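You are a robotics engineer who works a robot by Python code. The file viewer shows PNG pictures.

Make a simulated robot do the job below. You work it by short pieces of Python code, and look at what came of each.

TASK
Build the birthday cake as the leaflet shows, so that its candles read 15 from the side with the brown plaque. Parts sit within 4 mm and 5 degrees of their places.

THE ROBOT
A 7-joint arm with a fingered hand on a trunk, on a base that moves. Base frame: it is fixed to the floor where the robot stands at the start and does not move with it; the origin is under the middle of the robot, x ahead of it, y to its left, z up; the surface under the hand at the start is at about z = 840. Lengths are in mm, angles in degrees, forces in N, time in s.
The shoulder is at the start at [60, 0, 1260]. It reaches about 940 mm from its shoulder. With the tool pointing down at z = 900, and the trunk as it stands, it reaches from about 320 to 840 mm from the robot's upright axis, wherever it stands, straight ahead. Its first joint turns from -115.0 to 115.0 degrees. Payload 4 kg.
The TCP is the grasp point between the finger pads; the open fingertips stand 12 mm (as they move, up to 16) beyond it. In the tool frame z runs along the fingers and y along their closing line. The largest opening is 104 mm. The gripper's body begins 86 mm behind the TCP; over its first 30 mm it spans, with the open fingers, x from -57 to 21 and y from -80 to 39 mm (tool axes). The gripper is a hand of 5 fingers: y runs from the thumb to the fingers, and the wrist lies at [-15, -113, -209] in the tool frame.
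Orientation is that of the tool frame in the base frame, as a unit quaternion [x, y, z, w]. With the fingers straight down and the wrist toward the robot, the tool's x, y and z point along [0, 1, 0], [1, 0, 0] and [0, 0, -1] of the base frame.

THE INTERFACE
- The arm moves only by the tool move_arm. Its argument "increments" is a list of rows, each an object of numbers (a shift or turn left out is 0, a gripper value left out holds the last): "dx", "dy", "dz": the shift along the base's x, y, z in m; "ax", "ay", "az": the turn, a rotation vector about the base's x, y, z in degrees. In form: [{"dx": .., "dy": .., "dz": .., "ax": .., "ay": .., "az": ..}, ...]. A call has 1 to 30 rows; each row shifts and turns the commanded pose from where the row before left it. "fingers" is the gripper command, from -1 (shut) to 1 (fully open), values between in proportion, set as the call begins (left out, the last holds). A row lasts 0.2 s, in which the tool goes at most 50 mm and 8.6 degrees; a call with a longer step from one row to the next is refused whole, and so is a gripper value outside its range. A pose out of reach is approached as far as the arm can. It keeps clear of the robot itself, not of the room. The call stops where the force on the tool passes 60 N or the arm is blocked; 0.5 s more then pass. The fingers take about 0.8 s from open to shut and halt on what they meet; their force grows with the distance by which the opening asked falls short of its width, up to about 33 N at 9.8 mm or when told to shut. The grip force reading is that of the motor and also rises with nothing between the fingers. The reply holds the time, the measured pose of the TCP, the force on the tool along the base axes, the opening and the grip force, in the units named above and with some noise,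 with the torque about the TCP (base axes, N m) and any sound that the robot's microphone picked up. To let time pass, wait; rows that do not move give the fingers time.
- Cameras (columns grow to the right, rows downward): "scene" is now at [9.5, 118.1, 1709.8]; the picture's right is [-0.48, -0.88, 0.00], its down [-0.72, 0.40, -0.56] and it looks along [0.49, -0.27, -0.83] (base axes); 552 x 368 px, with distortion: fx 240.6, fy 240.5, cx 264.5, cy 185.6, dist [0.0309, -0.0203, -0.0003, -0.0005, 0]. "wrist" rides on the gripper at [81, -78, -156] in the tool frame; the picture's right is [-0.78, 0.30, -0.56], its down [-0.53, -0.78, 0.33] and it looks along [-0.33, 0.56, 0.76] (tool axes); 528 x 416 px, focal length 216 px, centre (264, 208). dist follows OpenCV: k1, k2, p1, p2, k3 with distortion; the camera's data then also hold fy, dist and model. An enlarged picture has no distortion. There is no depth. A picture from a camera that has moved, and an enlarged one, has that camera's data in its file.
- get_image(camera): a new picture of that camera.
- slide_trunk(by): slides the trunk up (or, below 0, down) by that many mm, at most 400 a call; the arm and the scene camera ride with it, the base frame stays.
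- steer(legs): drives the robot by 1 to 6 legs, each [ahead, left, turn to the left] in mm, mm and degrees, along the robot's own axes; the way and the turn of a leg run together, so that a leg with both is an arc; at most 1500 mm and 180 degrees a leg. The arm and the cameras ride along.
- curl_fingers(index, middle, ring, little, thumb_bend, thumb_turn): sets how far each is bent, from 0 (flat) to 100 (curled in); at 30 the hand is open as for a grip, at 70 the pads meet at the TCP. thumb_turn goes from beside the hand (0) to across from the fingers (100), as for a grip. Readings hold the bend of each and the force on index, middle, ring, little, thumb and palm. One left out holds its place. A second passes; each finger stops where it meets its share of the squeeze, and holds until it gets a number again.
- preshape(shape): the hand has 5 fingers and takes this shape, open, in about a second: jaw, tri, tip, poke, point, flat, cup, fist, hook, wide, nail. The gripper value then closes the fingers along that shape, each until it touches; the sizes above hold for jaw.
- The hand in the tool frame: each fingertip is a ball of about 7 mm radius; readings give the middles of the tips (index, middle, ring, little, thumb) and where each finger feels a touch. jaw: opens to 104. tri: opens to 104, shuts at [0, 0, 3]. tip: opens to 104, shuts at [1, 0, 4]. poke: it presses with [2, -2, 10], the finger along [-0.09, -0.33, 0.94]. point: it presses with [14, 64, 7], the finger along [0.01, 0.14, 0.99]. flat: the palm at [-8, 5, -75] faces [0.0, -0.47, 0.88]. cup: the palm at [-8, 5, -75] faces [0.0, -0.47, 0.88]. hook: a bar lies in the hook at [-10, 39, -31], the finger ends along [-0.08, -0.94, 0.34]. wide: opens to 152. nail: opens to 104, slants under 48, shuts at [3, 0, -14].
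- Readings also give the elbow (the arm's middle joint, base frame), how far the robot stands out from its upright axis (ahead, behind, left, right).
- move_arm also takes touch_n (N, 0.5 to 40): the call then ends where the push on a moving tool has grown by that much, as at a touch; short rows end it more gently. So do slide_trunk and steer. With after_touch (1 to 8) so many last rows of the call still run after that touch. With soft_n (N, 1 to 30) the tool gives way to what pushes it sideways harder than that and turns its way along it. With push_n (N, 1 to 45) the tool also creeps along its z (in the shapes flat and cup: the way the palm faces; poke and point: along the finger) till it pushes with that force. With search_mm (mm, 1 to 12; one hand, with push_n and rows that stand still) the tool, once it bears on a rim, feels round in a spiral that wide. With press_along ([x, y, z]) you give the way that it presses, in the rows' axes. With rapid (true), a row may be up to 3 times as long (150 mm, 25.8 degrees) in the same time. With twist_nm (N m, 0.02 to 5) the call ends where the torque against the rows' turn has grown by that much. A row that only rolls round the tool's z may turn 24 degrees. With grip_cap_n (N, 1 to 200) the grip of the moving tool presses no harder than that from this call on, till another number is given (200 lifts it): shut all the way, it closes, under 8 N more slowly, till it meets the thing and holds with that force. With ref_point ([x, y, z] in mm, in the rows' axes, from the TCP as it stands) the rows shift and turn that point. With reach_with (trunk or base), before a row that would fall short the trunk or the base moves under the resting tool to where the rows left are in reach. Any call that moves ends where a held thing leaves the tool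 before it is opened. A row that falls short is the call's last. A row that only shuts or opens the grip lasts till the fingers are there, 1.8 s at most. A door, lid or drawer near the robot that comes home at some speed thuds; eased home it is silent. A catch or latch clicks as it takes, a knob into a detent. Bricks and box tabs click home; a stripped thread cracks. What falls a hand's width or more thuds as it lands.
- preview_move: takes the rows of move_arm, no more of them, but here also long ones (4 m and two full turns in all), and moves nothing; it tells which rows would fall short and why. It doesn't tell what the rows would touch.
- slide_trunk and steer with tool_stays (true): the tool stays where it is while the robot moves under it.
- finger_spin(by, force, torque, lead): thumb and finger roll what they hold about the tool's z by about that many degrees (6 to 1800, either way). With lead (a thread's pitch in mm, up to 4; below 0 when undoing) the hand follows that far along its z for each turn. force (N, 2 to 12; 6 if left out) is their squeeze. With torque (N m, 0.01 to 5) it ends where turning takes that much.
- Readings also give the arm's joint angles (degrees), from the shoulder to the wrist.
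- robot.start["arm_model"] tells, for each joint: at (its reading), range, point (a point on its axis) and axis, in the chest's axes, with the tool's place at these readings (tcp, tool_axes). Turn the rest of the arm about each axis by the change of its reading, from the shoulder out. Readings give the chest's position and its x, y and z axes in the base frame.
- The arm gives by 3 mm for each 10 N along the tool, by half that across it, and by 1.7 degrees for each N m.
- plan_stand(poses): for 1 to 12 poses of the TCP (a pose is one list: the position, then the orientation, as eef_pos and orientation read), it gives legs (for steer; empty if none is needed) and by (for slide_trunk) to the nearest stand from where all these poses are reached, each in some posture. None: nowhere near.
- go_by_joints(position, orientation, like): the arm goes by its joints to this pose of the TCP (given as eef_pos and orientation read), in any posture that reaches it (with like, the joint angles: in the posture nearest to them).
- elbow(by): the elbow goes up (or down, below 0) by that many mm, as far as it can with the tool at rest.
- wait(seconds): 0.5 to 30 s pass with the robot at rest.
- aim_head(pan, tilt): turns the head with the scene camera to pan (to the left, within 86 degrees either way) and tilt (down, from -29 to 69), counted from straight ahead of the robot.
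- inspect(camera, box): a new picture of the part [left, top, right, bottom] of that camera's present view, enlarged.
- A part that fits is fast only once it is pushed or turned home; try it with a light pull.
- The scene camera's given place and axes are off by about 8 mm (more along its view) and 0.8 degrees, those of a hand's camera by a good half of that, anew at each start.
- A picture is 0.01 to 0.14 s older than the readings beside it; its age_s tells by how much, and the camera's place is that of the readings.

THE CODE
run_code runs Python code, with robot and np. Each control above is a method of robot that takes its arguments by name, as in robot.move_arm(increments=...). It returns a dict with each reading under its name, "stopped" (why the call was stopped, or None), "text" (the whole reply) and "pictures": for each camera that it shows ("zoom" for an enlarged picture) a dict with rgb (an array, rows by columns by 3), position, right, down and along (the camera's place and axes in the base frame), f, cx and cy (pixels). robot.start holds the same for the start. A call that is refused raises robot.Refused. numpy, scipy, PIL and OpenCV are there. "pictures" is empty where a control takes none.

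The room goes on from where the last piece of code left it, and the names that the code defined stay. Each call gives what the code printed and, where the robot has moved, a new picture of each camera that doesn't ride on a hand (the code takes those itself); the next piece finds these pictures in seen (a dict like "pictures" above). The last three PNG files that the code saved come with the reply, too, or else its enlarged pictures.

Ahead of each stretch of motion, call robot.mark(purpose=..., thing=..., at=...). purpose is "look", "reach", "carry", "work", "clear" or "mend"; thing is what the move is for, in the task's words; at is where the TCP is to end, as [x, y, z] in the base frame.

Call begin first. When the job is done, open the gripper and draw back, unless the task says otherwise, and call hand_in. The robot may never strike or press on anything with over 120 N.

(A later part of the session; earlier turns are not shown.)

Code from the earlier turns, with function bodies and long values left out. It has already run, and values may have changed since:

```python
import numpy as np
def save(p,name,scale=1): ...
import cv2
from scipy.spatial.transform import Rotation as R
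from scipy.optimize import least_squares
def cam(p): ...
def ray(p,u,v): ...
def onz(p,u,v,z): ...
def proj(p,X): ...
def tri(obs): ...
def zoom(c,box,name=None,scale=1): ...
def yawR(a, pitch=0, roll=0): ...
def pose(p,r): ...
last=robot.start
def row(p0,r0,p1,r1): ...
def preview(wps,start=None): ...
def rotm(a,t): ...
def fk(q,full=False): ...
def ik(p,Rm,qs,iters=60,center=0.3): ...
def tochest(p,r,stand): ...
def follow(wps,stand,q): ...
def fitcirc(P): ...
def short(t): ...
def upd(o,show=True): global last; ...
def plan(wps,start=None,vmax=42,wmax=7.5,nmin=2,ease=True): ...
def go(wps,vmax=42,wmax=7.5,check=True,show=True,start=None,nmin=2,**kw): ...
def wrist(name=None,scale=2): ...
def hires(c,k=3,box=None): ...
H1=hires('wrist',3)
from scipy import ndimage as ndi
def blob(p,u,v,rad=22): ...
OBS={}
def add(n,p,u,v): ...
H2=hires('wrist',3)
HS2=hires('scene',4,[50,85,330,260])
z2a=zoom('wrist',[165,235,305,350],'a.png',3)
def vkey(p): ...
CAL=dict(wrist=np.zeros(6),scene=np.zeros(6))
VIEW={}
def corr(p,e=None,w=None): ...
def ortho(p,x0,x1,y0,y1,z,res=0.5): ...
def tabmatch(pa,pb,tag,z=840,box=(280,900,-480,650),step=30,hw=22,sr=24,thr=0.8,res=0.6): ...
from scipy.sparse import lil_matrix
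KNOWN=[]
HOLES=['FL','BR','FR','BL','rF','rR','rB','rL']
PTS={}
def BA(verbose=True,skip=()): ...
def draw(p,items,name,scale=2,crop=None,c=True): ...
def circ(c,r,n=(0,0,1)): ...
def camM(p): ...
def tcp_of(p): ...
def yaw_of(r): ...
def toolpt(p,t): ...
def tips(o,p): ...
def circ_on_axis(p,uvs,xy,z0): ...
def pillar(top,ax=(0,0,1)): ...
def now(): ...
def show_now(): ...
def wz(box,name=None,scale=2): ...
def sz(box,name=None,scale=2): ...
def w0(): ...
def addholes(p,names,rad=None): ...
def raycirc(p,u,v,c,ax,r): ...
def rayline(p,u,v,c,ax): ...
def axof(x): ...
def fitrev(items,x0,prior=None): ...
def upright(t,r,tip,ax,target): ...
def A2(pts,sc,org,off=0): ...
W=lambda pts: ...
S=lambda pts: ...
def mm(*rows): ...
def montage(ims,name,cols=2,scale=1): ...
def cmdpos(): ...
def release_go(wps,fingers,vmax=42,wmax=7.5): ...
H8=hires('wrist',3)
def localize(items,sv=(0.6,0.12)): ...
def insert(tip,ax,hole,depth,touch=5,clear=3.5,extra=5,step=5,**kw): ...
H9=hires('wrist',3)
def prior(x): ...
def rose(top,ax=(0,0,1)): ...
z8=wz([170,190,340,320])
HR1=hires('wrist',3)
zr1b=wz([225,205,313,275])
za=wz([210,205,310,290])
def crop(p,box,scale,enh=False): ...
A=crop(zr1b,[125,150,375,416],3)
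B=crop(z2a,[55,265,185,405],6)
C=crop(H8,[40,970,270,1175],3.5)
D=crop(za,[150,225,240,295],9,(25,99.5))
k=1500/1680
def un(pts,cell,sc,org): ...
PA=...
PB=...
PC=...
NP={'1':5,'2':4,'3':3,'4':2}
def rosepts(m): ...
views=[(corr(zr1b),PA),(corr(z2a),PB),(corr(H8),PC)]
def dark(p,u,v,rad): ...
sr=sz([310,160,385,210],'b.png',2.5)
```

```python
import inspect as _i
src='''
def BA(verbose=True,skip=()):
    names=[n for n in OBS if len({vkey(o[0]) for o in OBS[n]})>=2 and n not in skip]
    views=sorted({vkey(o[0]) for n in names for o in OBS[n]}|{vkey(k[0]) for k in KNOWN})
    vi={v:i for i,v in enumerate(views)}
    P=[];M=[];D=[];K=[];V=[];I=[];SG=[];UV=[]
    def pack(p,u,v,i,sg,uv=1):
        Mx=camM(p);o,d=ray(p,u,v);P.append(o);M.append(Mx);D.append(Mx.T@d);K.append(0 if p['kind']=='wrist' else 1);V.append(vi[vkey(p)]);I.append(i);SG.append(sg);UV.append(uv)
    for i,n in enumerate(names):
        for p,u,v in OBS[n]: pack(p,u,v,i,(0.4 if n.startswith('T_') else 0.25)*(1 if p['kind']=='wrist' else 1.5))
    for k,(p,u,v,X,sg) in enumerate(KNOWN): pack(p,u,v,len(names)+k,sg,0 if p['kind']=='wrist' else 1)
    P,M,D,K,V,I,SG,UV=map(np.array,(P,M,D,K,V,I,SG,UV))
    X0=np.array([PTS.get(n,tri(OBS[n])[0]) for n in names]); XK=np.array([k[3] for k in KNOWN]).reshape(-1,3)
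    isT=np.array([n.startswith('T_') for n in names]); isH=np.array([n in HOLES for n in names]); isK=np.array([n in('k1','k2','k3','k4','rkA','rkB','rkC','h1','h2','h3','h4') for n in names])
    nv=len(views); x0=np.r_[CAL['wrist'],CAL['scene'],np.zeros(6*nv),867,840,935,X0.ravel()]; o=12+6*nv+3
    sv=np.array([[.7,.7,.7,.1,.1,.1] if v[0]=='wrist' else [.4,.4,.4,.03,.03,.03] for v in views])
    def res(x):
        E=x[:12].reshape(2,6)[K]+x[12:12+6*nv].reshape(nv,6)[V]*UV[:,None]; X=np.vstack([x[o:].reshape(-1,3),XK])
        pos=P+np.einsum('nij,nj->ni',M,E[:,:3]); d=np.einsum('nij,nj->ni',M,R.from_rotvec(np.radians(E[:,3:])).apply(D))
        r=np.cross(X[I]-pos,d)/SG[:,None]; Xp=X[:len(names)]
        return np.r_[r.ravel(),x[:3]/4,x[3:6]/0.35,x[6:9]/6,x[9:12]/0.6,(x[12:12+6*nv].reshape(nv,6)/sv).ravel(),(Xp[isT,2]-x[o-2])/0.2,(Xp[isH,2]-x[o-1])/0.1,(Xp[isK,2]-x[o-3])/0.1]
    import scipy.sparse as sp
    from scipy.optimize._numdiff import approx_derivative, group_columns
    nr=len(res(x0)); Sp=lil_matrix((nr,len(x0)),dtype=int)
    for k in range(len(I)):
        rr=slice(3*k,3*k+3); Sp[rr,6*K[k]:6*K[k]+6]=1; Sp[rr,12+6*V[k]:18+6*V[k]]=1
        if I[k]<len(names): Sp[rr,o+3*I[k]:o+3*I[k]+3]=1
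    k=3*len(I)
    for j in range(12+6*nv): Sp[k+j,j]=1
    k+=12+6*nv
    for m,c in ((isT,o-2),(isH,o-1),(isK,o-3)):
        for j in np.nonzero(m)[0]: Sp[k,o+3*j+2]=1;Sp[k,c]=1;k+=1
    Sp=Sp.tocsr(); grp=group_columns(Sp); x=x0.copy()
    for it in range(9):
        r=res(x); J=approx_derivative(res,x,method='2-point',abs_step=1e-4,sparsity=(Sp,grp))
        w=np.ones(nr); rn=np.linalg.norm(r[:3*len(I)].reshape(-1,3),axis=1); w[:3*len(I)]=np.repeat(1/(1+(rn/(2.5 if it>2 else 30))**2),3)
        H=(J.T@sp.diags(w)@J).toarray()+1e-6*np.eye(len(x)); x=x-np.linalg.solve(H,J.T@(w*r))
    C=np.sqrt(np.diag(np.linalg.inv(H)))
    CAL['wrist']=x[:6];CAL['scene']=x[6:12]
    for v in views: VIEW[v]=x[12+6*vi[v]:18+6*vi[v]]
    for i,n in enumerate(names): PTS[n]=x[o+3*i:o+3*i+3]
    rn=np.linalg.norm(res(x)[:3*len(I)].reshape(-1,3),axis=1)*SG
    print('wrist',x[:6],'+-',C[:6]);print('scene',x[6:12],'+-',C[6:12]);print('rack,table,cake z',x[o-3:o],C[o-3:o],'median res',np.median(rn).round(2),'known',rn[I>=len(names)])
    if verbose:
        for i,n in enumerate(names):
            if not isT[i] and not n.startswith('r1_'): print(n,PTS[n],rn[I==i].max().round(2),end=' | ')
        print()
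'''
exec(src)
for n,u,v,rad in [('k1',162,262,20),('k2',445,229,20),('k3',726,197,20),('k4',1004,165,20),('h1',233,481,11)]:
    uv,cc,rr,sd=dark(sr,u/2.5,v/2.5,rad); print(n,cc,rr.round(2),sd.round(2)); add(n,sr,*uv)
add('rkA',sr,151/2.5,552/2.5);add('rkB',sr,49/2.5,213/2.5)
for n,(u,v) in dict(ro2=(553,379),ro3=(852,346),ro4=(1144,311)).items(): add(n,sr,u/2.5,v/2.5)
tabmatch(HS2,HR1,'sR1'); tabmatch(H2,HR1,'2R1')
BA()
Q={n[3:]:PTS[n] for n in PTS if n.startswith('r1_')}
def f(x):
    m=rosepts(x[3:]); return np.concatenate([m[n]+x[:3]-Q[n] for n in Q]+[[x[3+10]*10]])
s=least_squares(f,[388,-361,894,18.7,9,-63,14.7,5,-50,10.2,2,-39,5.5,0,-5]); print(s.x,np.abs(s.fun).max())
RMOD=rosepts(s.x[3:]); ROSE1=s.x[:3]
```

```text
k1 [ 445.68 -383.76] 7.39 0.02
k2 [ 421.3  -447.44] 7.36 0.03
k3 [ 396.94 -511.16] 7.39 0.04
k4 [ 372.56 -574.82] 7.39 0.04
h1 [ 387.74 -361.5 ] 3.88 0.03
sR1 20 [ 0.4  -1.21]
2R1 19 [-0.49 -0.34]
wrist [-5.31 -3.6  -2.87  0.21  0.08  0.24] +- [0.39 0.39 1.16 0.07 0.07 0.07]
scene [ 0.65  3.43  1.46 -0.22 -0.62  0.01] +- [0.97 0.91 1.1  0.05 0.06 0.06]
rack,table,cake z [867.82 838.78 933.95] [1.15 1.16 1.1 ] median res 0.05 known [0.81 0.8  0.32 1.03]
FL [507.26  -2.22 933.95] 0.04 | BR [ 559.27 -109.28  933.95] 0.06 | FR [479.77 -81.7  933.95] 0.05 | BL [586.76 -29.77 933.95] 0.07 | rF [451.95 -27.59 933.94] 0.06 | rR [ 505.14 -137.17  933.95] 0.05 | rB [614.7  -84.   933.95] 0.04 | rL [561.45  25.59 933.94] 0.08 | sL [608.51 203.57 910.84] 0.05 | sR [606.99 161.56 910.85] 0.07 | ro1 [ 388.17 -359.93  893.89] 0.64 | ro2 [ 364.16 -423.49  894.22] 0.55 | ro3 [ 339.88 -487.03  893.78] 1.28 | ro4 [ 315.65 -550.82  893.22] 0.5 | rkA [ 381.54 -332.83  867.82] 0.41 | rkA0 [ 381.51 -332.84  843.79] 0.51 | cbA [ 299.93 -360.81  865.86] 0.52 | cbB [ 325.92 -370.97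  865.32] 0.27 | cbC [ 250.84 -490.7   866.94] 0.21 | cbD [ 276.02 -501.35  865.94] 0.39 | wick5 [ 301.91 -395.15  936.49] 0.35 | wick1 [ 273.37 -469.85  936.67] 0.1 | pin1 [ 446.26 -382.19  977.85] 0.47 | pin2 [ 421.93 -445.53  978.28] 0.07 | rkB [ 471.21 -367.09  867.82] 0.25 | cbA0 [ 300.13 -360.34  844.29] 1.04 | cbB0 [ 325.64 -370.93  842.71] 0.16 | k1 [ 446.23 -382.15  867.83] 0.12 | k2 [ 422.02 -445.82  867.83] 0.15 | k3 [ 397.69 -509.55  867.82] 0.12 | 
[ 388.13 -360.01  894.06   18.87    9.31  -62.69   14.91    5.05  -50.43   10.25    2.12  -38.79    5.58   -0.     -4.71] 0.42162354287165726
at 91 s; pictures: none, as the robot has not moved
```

```python
def lum(p): return p['rgb'].astype(np.float32)@np.array([0.7,0.3,0.0],np.float32)
def track_rose(pref,pose_ref,p,pose,skip=(),hw=1.9,show=False,prior=None,sr=2.2):
    """pose=(top xyz, Rotation); matches rim patches from pref in p"""
    qr,q=corr(pref),corr(p); Lr,L=lum(pref),lum(p); res=0.1
    t,Rr=np.array(pose[0],float),pose[1]
    def patch(q,L,T,Rm,c,h):
        s=np.arange(-h,h+1)*res; X,Y=np.meshgrid(s,s); P=Rm.apply(np.c_[X.ravel(),Y.ravel(),0*X.ravel()]+c)+T
        uv=proj(q,P)-0.5; return cv2.remap(L,uv[:,0].reshape(X.shape).astype(np.float32),uv[:,1].reshape(X.shape).astype(np.float32),cv2.INTER_CUBIC)
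    for it,S in enumerate((sr,0.9,0.5,0.4)):
        ob=[];h=int(hw/res);s=int(S/res)
        for n,c in RMOD.items():
            if n in skip: continue
            cc=c*[1-0.7/np.hypot(*c[:2]),1-0.7/np.hypot(*c[:2]),1]
            T=patch(qr,Lr,pose_ref[0],pose_ref[1],cc,h); I=patch(q,L,t,Rr,cc,h+s)
            m=cv2.matchTemplate(I,T,cv2.TM_CCOEFF_NORMED); a,b_=np.unravel_index(m.argmax(),m.shape)
            if m.max()<0.6 or a in(0,2*s) or b_ in(0,2*s): continue
            da=a-s+0.5*(m[a-1,b_]-m[a+1,b_])/(m[a-1,b_]-2*m[a,b_]+m[a+1,b_]); db=b_-s+0.5*(m[a,b_-1]-m[a,b_+1])/(m[a,b_-1]-2*m[a,b_]+m[a,b_+1])
            uv=proj(q,Rr.apply(cc+[db*res,da*res,0])+t)[0]; ob.append((n,cc,ray(q,*uv),m.max()))
        def f(x):
            Rn=R.from_rotvec(x[3:])*Rr; r=[]
            for n,cc,(o,d),sc in ob: r+=list(np.cross(Rn.apply(cc)+x[:3]-o,d)/0.06)
            if prior is not None: r+=list(prior(x[:3],Rn))
            return r
        o=least_squares(f,np.r_[t,0,0,0],loss='cauchy',f_scale=2,x_scale=[1,1,1,.05,.05,.05]); t=o.x[:3];Rr=R.from_rotvec(o.x[3:])*Rr
    e=np.linalg.norm(o.fun[:3*len(ob)].reshape(-1,3),axis=1)*0.06
    print('rose',t,'tilt',Rr.apply([0,0,1])[:2]*57.3,'n',len(ob),'res',np.round(e,2))
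    return t,Rr
def rosedraw(t,Rr,L=49):
    ax=Rr.apply([0,0,1]); return [(Rr.apply(c)+t,(0,255,0)) for c in RMOD.values()]+[(circ(t-ax*L,3,ax),(0,255,0))]
zl=wz([40,170,260,344]); localize([(za,'rB'),(zl,'rL')])
tr,rr_=tcp_of(zr1b); t,r=now(); dR=r*rr_.inv()
top0=t+dR.apply(ROSE1-tr)
tR,RR=track_rose(zr1b,(ROSE1,R.identity()),za,(top0+r.apply([0,1.5,0]),dR)); print('rigid guess',top0)
ax=RR.apply([0,0,1])
for L in (46,48,50): print(L,tR-ax*L-PTS['rB'])
im=draw(za,rosedraw(tR,RR,48)+[(circ(tR-ax*46,3,ax),(0,0,255)),(circ(tR-ax*50,3,ax),(255,255,0)),(circ(PTS['rB'],3.5),(255,0,0))],'a.png',5,[150,110,410,340])
```

```text
view [ 0.18  0.24  0.35  0.01  0.01 -0.07] before [0.3  0.57] after [0.03 0.04]
rose [612.63 -81.93 993.28] tilt [0.45 0.44] n 0 res []
rigid guess [611.21 -81.43 993.28]
46 [-2.43  1.72 13.34]
48 [-2.45  1.7  11.34]
50 [-2.47  1.69  9.34]
at 91 s; pictures: a.png
```

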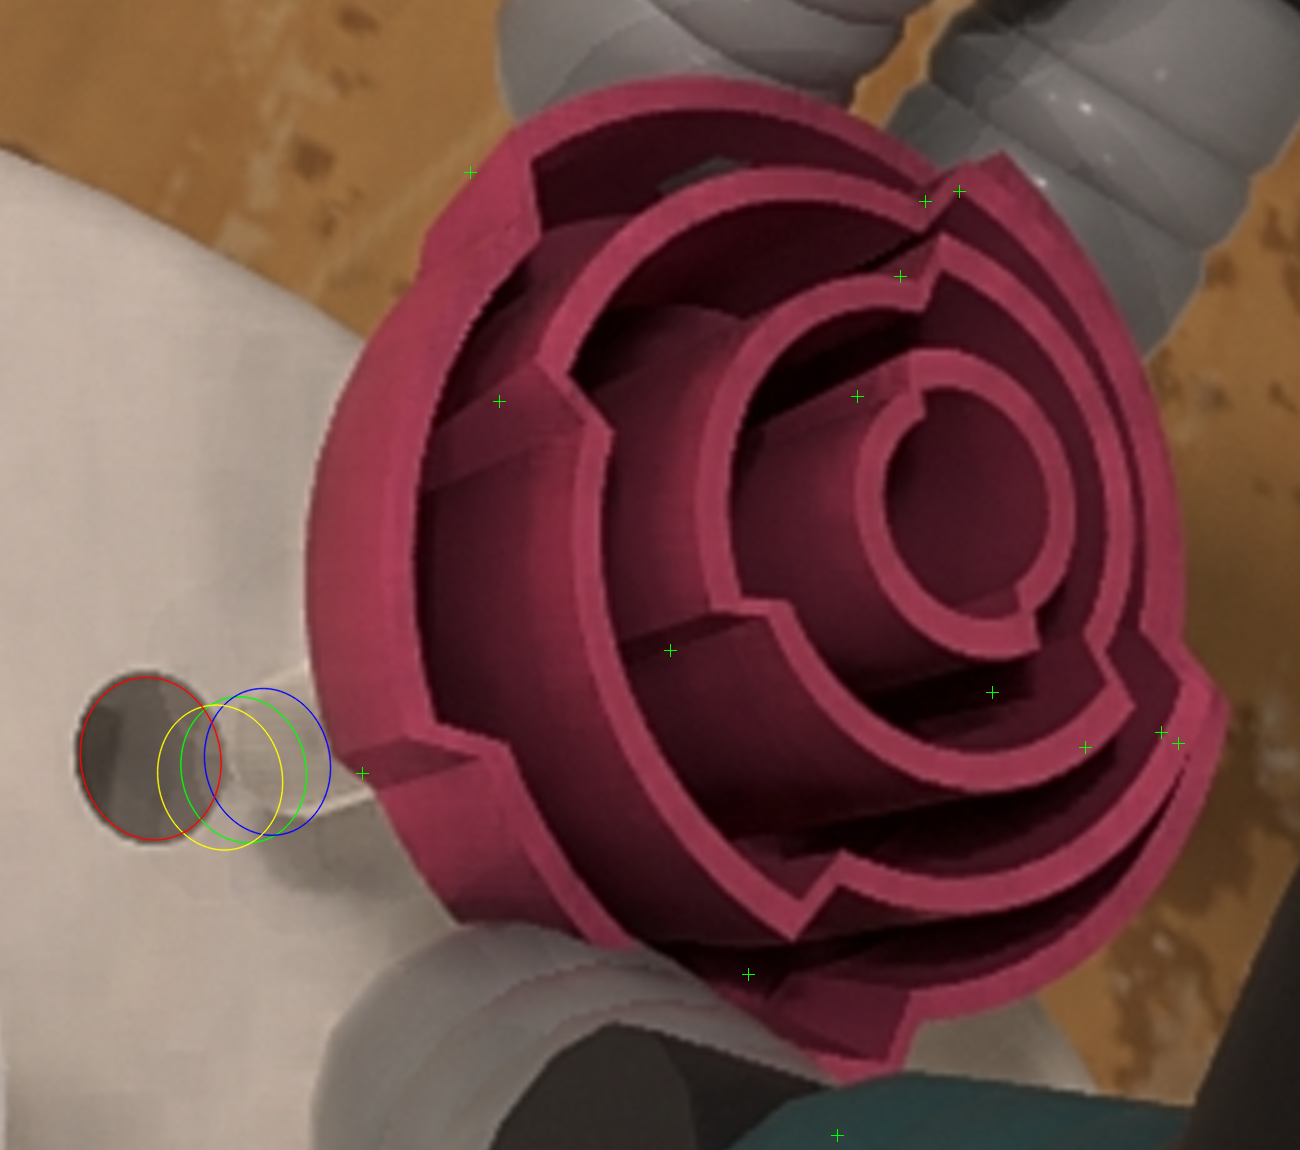

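```python
def carry_pose(pref,pose,p):
    a,b_=corr(pref),corr(p); dR=R.from_matrix(camM(b_)@camM(a).T)
    return b_['position']+dR.apply(pose[0]-a['position']),dR*pose[1]
p0=carry_pose(zr1b,(ROSE1,R.identity()),za); print('rigid',p0[0])
tR,RR=track_rose(zr1b,(ROSE1,R.identity()),za,p0,sr=3)
ax=RR.apply([0,0,1])
for L in (46,48,50): print(L,tR-ax*L-PTS['rB'])
im=draw(za,rosedraw(tR,RR,48)+[(circ(tR-ax*46,3,ax),(0,0,255)),(circ(tR-ax*50,3,ax),(255,255,0)),(circ(PTS['rB'],3.5),(255,0,0))],'a.png',5,[150,110,410,340])
```

```text
rigid [612.65 -81.92 993.61]
rose [613.94 -82.65 994.83] tilt [0.73 1.11] n 12 res [0.04 0.04 0.03 0.05 0.01 0.05 0.02 0.03 0.05 0.03 0.03 0.01]
46 [-1.35  0.45 14.89]
48 [-1.37  0.41 12.89]
50 [-1.4   0.37 10.89]
at 91 s; pictures: a.png
```

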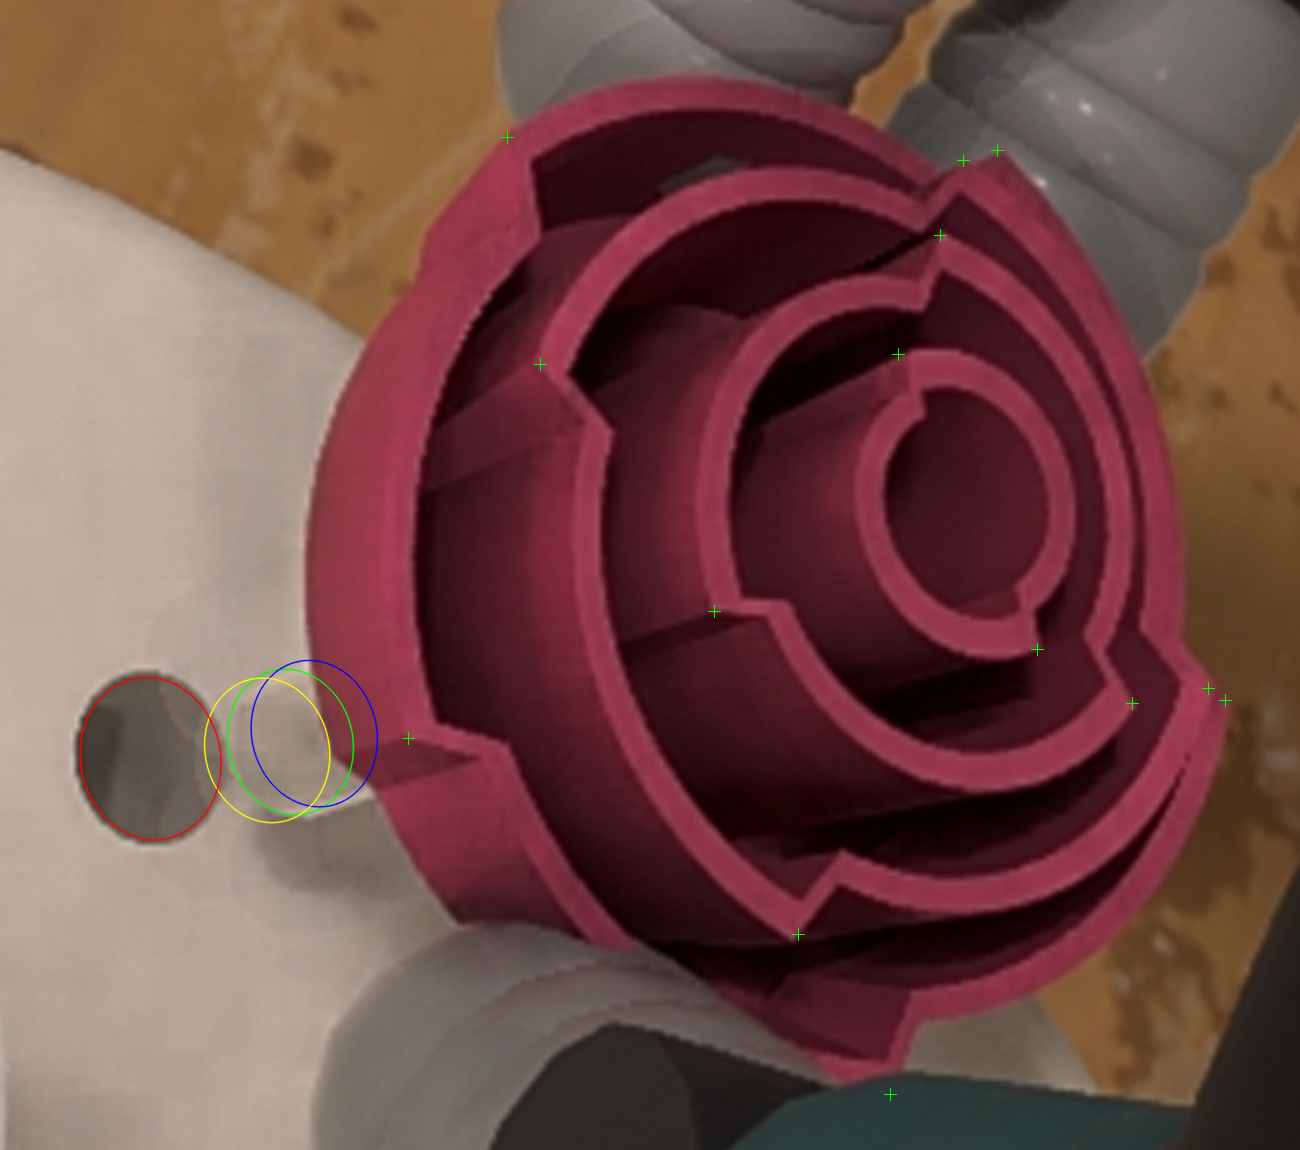

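```python
REF=(zr1b,(ROSE1,R.identity())); LS=50
def rose_check(hole,others,prev,name='a.png',loc=True):
    p=wz([210,205,310,290]); zl=wz([40,120,330,400])
    if loc: localize([(p,hole)]*(loc!='no')+[(zl,n) for n in others])
    tR,RR=track_rose(*REF,p,carry_pose(prev[0],prev[1],p),sr=3); ax=RR.apply([0,0,1])
    print('tip-hole',tR-ax*LS-PTS[hole]); draw(p,rosedraw(tR,RR,48)+[(circ(PTS[hole],3.5),(255,0,0))],name,3,[60,90,440,380])
    return p,(tR,RR)
t,r=now(); tn,rn=upright(t,r,tR-ax*LS,ax,PTS['rB']+[0,0,3])
go([(tn,rn)],vmax=5,wmax=1); show_now()
prev=rose_check('rB',['rL'],(za,(tR,RR)),loc='no')
```

```text
t 91.9 stop None pos [613.8, -83.0, 977.6] yaw -18.8 z-axis [ 0.01  0.02 -1.  ] F [0.0, 0.4, -0.7] T [0.02, -0.02, 0.03] w 28.6 gf 8.6 ff [3.2, 4.2, 0.1, 0.0, 7.1, 0.1] q [  4.  50.  -6. 100.  21.  -7.  -9.]
    touch [[7.1, 14.9, 3.0], [-8.3, 15.4, 3.1], None, None, [-0.8, -16.0, 2.0]]
now [613.25 -83.84 976.76] yaw -18.73 tilt [0.35 0.77]
view [-0.58 -0.62 -0.13  0.05 -0.07  0.07] before [1.27] after [0.03]
rose [614.56 -84.43 986.83] tilt [ 0.19 -0.05] n 12 res [0.03 0.05 0.03 0.04 0.01 0.06 0.02 0.03 0.03 0.03 0.03 0.02]
tip-hole [-0.3  -0.39  2.88]
at 92 s; pictures: scene, a.png
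```

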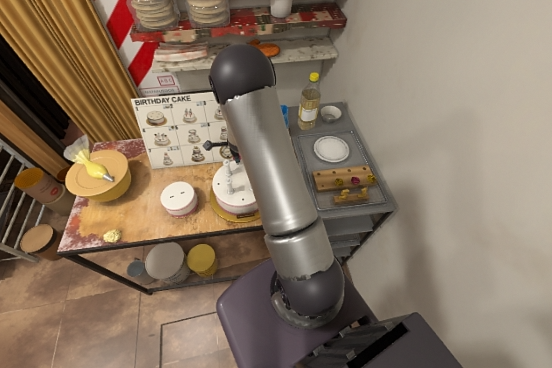

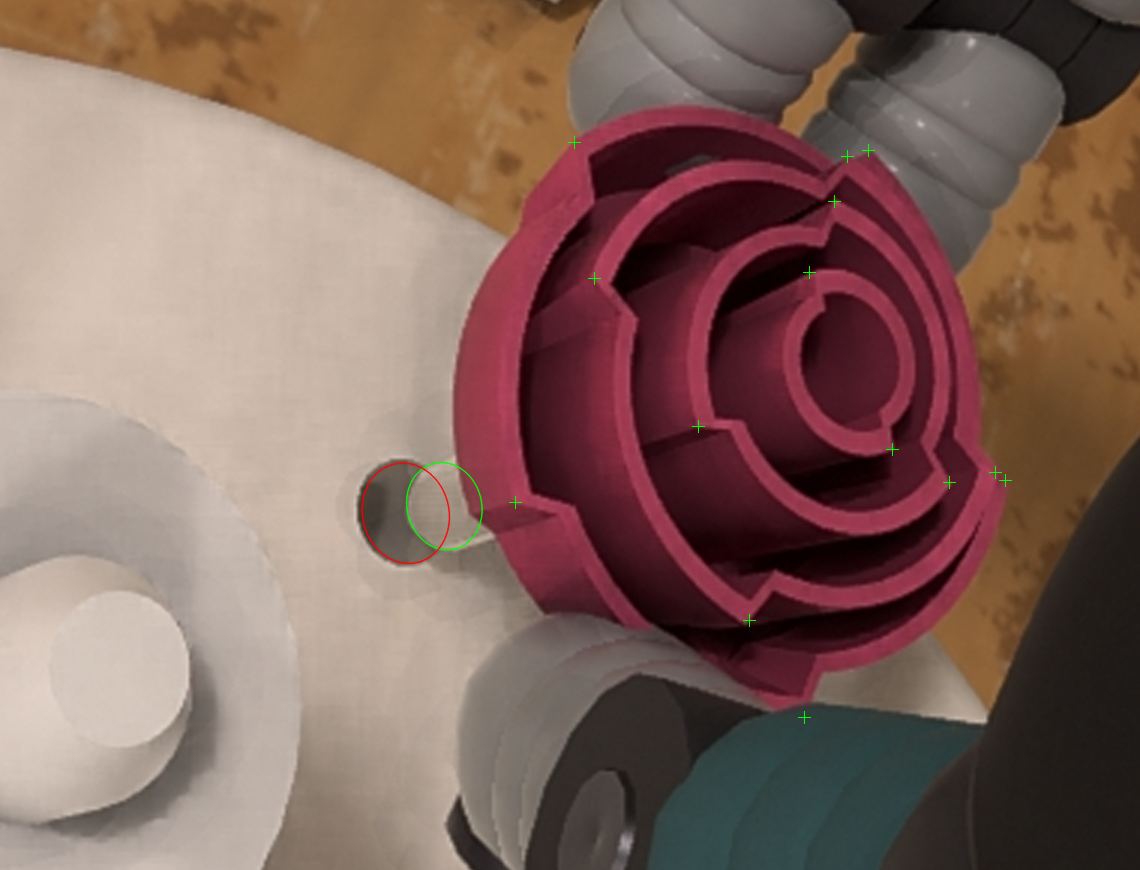

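```python
upd(robot.move_arm(increments=mm((0.3,0.45,-1.5),(0,0,-2),(0,0,-3),(0,0,-4),(0,0,-5),(0,0,-5),(0,0,-4),(0,0,-2),(0,0,-2),(0,0,-2)),touch_n=3.5)); show_now()
p=wz([210,205,310,290]); tR,RR=track_rose(*REF,p,carry_pose(prev[0],prev[1],p),sr=3); print(tR-PTS['rB'])
wz([150,160,350,320],'a.png',2); sz([215,140,260,180],'b.png',2);
```

```text
t 94.1 stop None pos [614.7, -82.0, 948.3] yaw -18.8 z-axis [ 0.01  0.02 -1.  ] F [0.6, 0.0, 2.2] T [-0.03, -0.04, 0.0] w 27.4 gf 9.2 ff [3.1, 4.2, 0.0, 0.0, 7.4, 0.0] q [  6.  54.  -3.  99.  23. -10. -11.]
    touch [[7.4, 14.5, 3.0], [-7.8, 15.2, 3.0], None, None, [-2.3, -15.7, 2.0]]
now [615.2  -81.5  947.66] yaw -18.82 tilt [0.46 0.88]
rose [615.95 -83.64 957.84] tilt [ 0.27 -0.51] n 10 res [0.06 0.03 0.04 0.04 0.07 0.02 0.04 0.01 0.04 0.02]
[ 1.25  0.36 23.89]
at 94 s; pictures: scene, a.png, b.png
```

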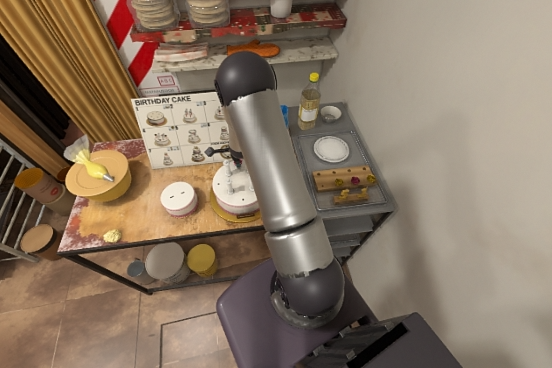

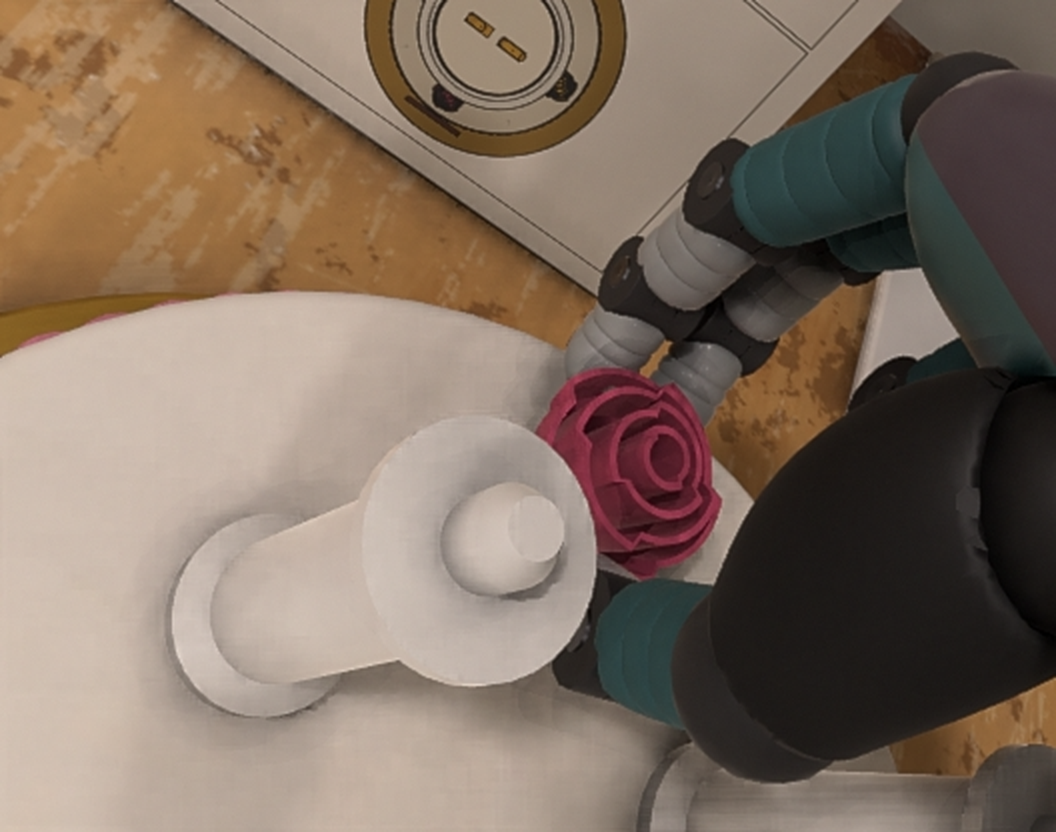

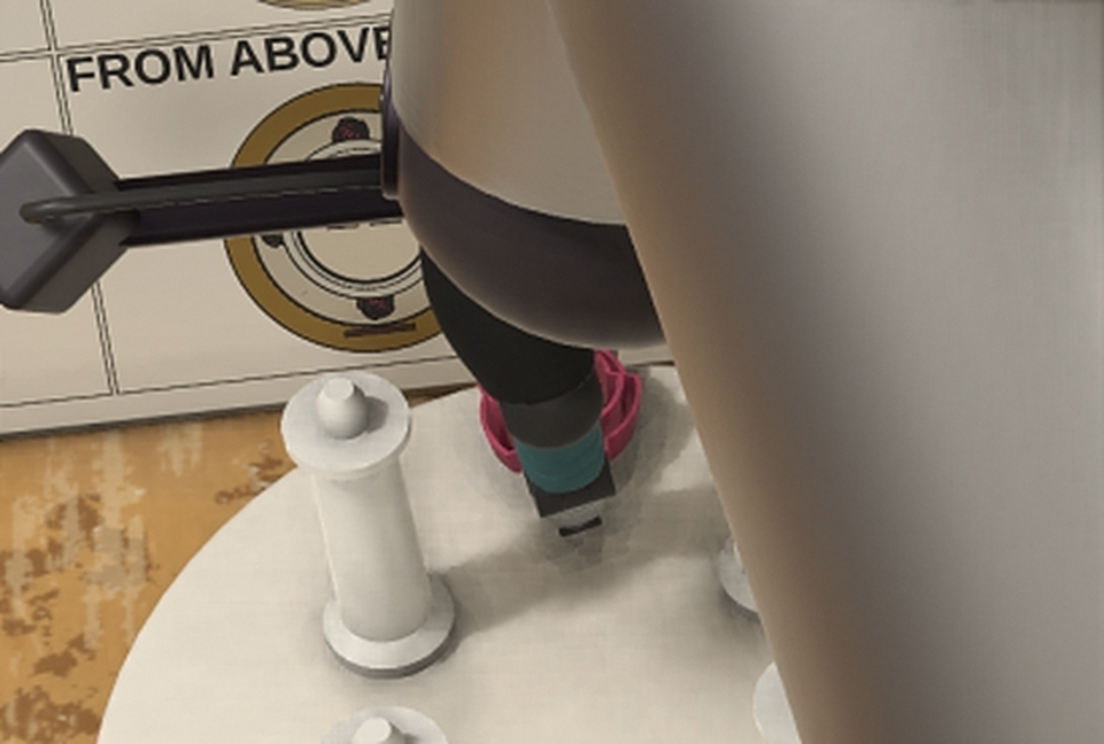

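```python
t,r=now()
Ra=yawR(-66); g=np.r_[PTS['ro3'][:2],883.5]-Ra.apply([0.2,0.5,0])
wps=[(t+[0,0,105],r),([500,-290,1065],yawR(-42)),(g+[6,8,120],Ra),(g+[0,0,70],Ra),(g+[0,0,26],Ra)]
robot.mark(purpose='clear',thing='pink rose',at=[float(x) for x in t+[0,0,100]])
upd(robot.move_arm(increments=[dict()],fingers=0.06))
robot.mark(purpose='reach',thing='pink rose',at=[float(x) for x in g])
go(wps); t,r=show_now(); print('cmd',cmdpos(),'aim',g, last['elbow'])
z8=wz([170,190,340,320]); s8=sz([205,140,275,200],'b.png')
zz=wz([205,220,293,290])
pose3=track_rose(*REF,zz,(np.r_[PTS['ro3'][:2],894],R.identity()),sr=3,prior=lambda t_,Rn:list(Rn.apply([0,0,1])[:2]/0.01)+[(t_[2]-894.0)/0.7])
A=draw(z8,rosedraw(*pose3)+tips(last,z8),'a.png',2.5)
```

```text
t 95.9 stop None pos [614.0, -82.7, 946.3] yaw -18.8 z-axis [ 0.01  0.02 -1.  ] F [-0.9, 0.1, 0.7] T [0.0, 0.02, -0.02] w 54.9 gf 0.1 ff [0.1, 0.0, 0.0, 0.0, 0.0, 0.0] q [  6.  54.  -3.  99.  22. -10. -11.]
t 101.2 stop None pos [339.9, -486.2, 908.7] yaw -66.1 z-axis [ 0.01  0.   -1.  ] F [-0.9, 0.0, -0.3] T [0.01, 0.0, 0.01] w 54.9 gf 0.1 ff [0.0, 0.0, 0.1, 0.0, 0.0, 0.0] q [ 62.  59.   2.  96.  17. -14. -13.]
now [ 340.38 -488.03  909.32] yaw -65.99 tilt [0.35 0.02]
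cmd [ 339.66 -486.41  908.98] aim [ 339.5  -486.65  883.5 ] [200.8, -267.0, 1436.7]
rose [ 339.63 -488.86  893.41] tilt [ 0.1  -0.32] n 10 res [0.   0.02 0.03 0.05 0.02 0.01 0.01 0.04 0.01 0.  ]
at 101 s; pictures: scene, b.png, a.png
```

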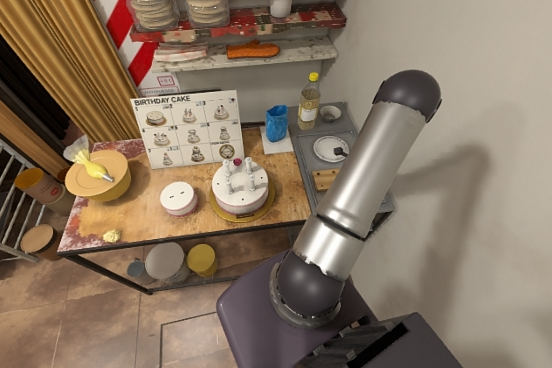

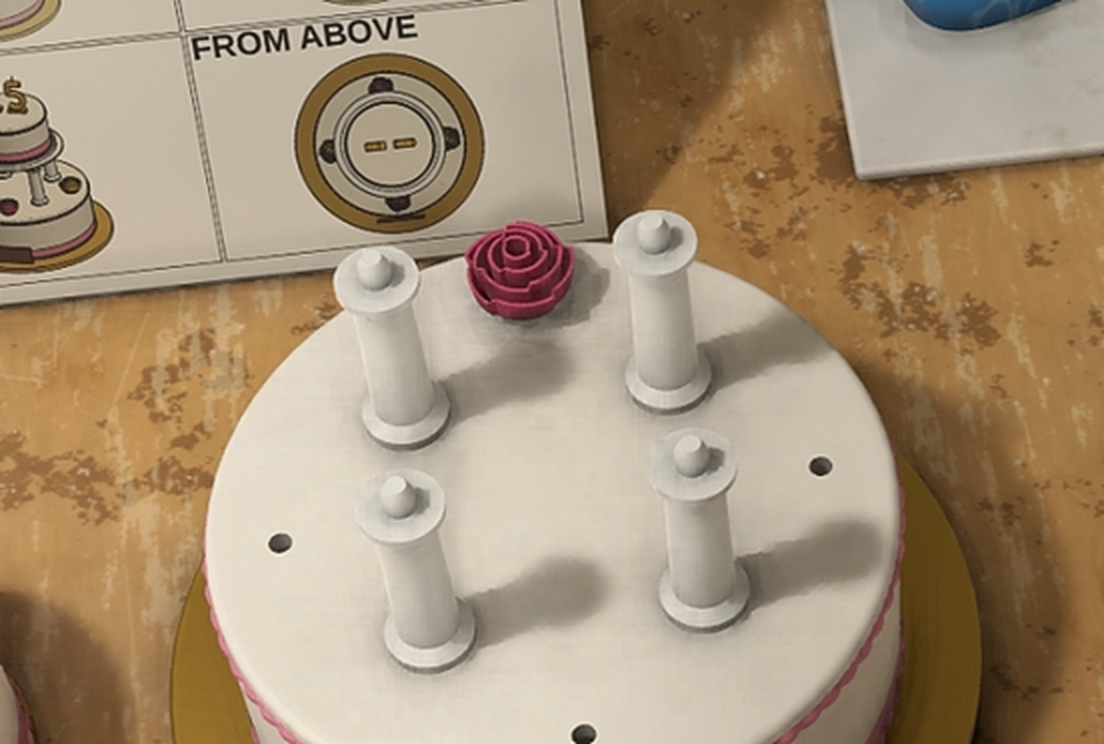

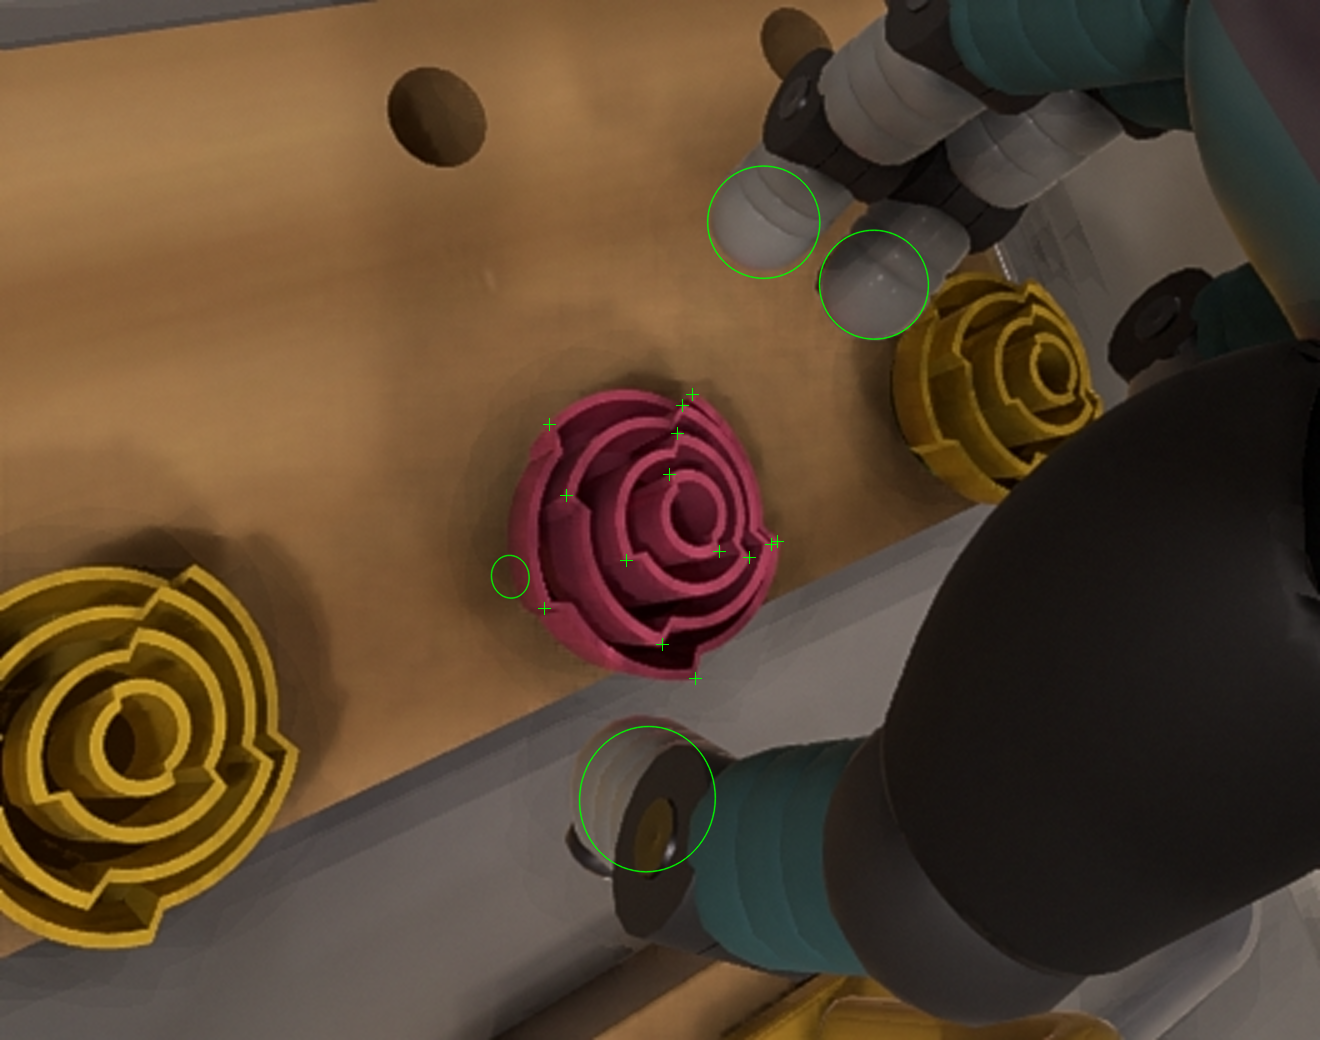

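```python
def grab_rose(pose,Ra,zt=883.3):
    g=np.r_[pose[0][:2],pose[0][2]-894+zt]-Ra.apply([0.2,0.5,0])
    t,r=now(); st=((t+cmdpos())/2,r)
    go([(g,Ra)],vmax=14,start=st); show_now()
    pb=wz([225,205,313,275]); poseb=track_rose(*REF,pb,pose,sr=3,prior=lambda t_,Rn:list(Rn.apply([0,0,1])[:2]/0.01))
    upd(robot.move_arm(increments=[dict()],fingers=-0.6,grip_cap_n=9)); t,r=show_now(); print(last['fingertips'])
    pc=wz([225,205,313,275]); posec=track_rose(pb,poseb,pc,poseb,sr=3)
    return (pb,poseb),(pc,posec)
ref3,prev=grab_rose(pose3,Ra)
assert min(last['finger forces'][0],last['finger forces'][1],last['finger forces'][4])>1.5
t,r=now(); tipT=r.inv().apply(prev[1][0]-LS*prev[1][1].apply([0,0,1])-t); print(tipT)
Rb=yawR(-109); h=PTS['rF']+[0,0,11]-Rb.apply(tipT)
robot.mark(purpose='carry',thing='pink rose',at=[float(h[0]),float(h[1]),949.])
go([(t+[0,0,85],r),([355,-250,1020],yawR(-92)),([418,-35,1025],Rb),(h+[-3,1,22],Rb),(h,Rb)],start=(cmdpos(),r))
t,r=show_now(); print('cmd',cmdpos(),h)
wrist('b.png',2);
```

```text
t 102.4 stop None pos [339.4, -488.4, 883.1] yaw -66.1 z-axis [-0.  0. -1.] F [0.5, -0.3, -0.1] T [-0.02, 0.0, -0.03] w 54.9 gf 0.1 ff [0.0, 0.1, 0.1, 0.0, 0.1, 0.1] q [ 62.  63.   2.  94.  17. -15. -14.]
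now [ 339.38 -489.25  882.74] yaw -66.14 tilt [-0.21  0.23]
rose [ 339.55 -488.49  892.9 ] tilt [ 0.13 -0.07] n 10 res [0.03 0.02 0.03 0.05 0.02 0.03 0.02 0.03 0.02 0.  ]
t 103.8 stop None pos [339.3, -488.1, 882.9] yaw -66.1 z-axis [-0.  0. -1.] F [0.8, -0.2, 0.2] T [-0.02, -0.01, 0.0] w 28.4 gf 8.3 ff [3.0, 2.7, 0.0, 0.0, 6.3, 0.0] q [ 62.  63.   2.  94.  17. -15. -14.]
    touch [[7.6, 14.9, 2.3], [-5.5, 14.0, 2.4], None, None, [-0.2, -16.5, 1.7]]
now [ 339.31 -489.06  882.54] yaw -66.12 tilt [-0.22  0.23]
[[9.5, 19.6, 4.1], [-8.7, 19.5, 2.7], [-25.2, -6.8, -59.7], [-36.4, -7.6, -65.9], [0.0, -22.0, 1.4]]
rose [ 340.04 -489.99  893.38] tilt [ 0.48 -0.44] n 13 res [0.07 0.05 0.02 0.01 0.05 0.04 0.03 0.01 0.02 0.02 0.03 0.02 0.03]
[ 0.13  0.83 39.15]
t 108.6 stop None pos [453.6, -26.8, 981.7] yaw -109.2 z-axis [-0.01 -0.01 -1.  ] F [0.6, -0.6, -1.0] T [-0.03, 0.05, 0.04] w 25.8 gf 9.2 ff [5.2, 3.5, 0.0, 0.0, 7.6, 0.1] q [-17.  47.  -6. 104. 147. -54. -33.]
    touch [[5.5, 15.7, 4.3], [-6.7, 14.1, 2.8], None, None, [0.1, -16.4, 2.3]]
now [453.78 -29.78 983.46] yaw -109.16 tilt [-0.38 -0.35]
cmd [452.15 -27.51 984.04] [452.1  -26.76 984.09]
at 109 s; pictures: scene, b.png
```

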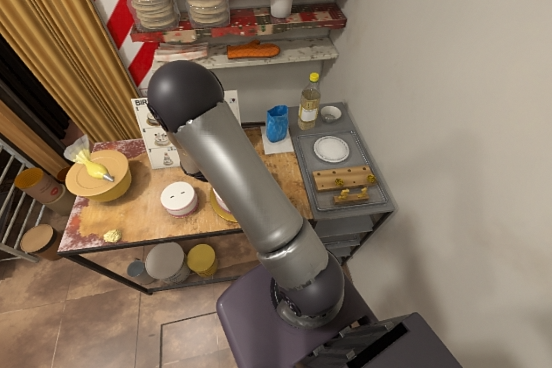

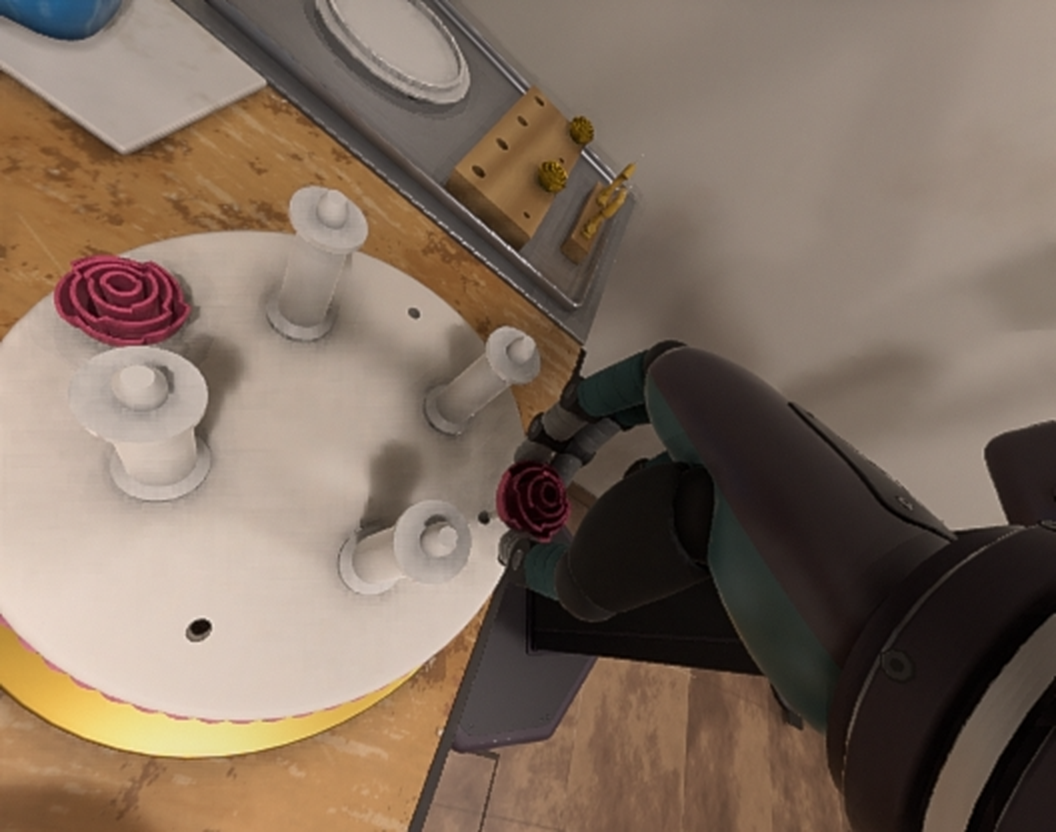

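```python
HF=hires('wrist',3,[0,0,330,400])
addholes(HF,['rF','rL','rR']); tabmatch(HS2,HF,'sF',step=20); tabmatch(H1,HF,'1F',step=20)
BA(False); print(VIEW[vkey(HF)])
REF=ref3
prev=rose_check('rF',['rL','rR'],prev)
zpl=wz([150,0,245,60],'b.png',2)
```

```text
rF [-0.07 -4.3 ]; rL [ 1.03 -2.7 ]; rR [ 0.81 -3.86]; 
sF 34 [ 1.52 -3.43]
1F 22 [ 1.31 -3.58]
wrist [-4.82 -2.98 -1.65  0.16  0.05  0.29] +- [0.43 0.4  0.86 0.06 0.06 0.06]
scene [ 1.26  3.09  2.64 -0.25 -0.59  0.06] +- [0.94 0.9  1.04 0.05 0.06 0.05]
rack,table,cake z [867.15 838.22 933.32] [0.97 0.96 0.91] median res 0.04 known [1.6  0.82 1.17 1.79]
[-0.21  1.5   0.08 -0.07 -0.05  0.04]
view [-0.34  2.47  0.36  0.02 -0.08  0.28] before [3.09 1.53 1.8 ] after [0.86 0.34 0.33]
rose [453.98 -28.91 992.53] tilt [ 0.57 -0.4 ] n 11 res [0.09 0.03 0.02 0.04 0.04 0.11 0.05 0.04 0.05 0.07 0.03]
tip-hole [1.74 0.24 9.21]
at 109 s; pictures: a.png, b.png
```

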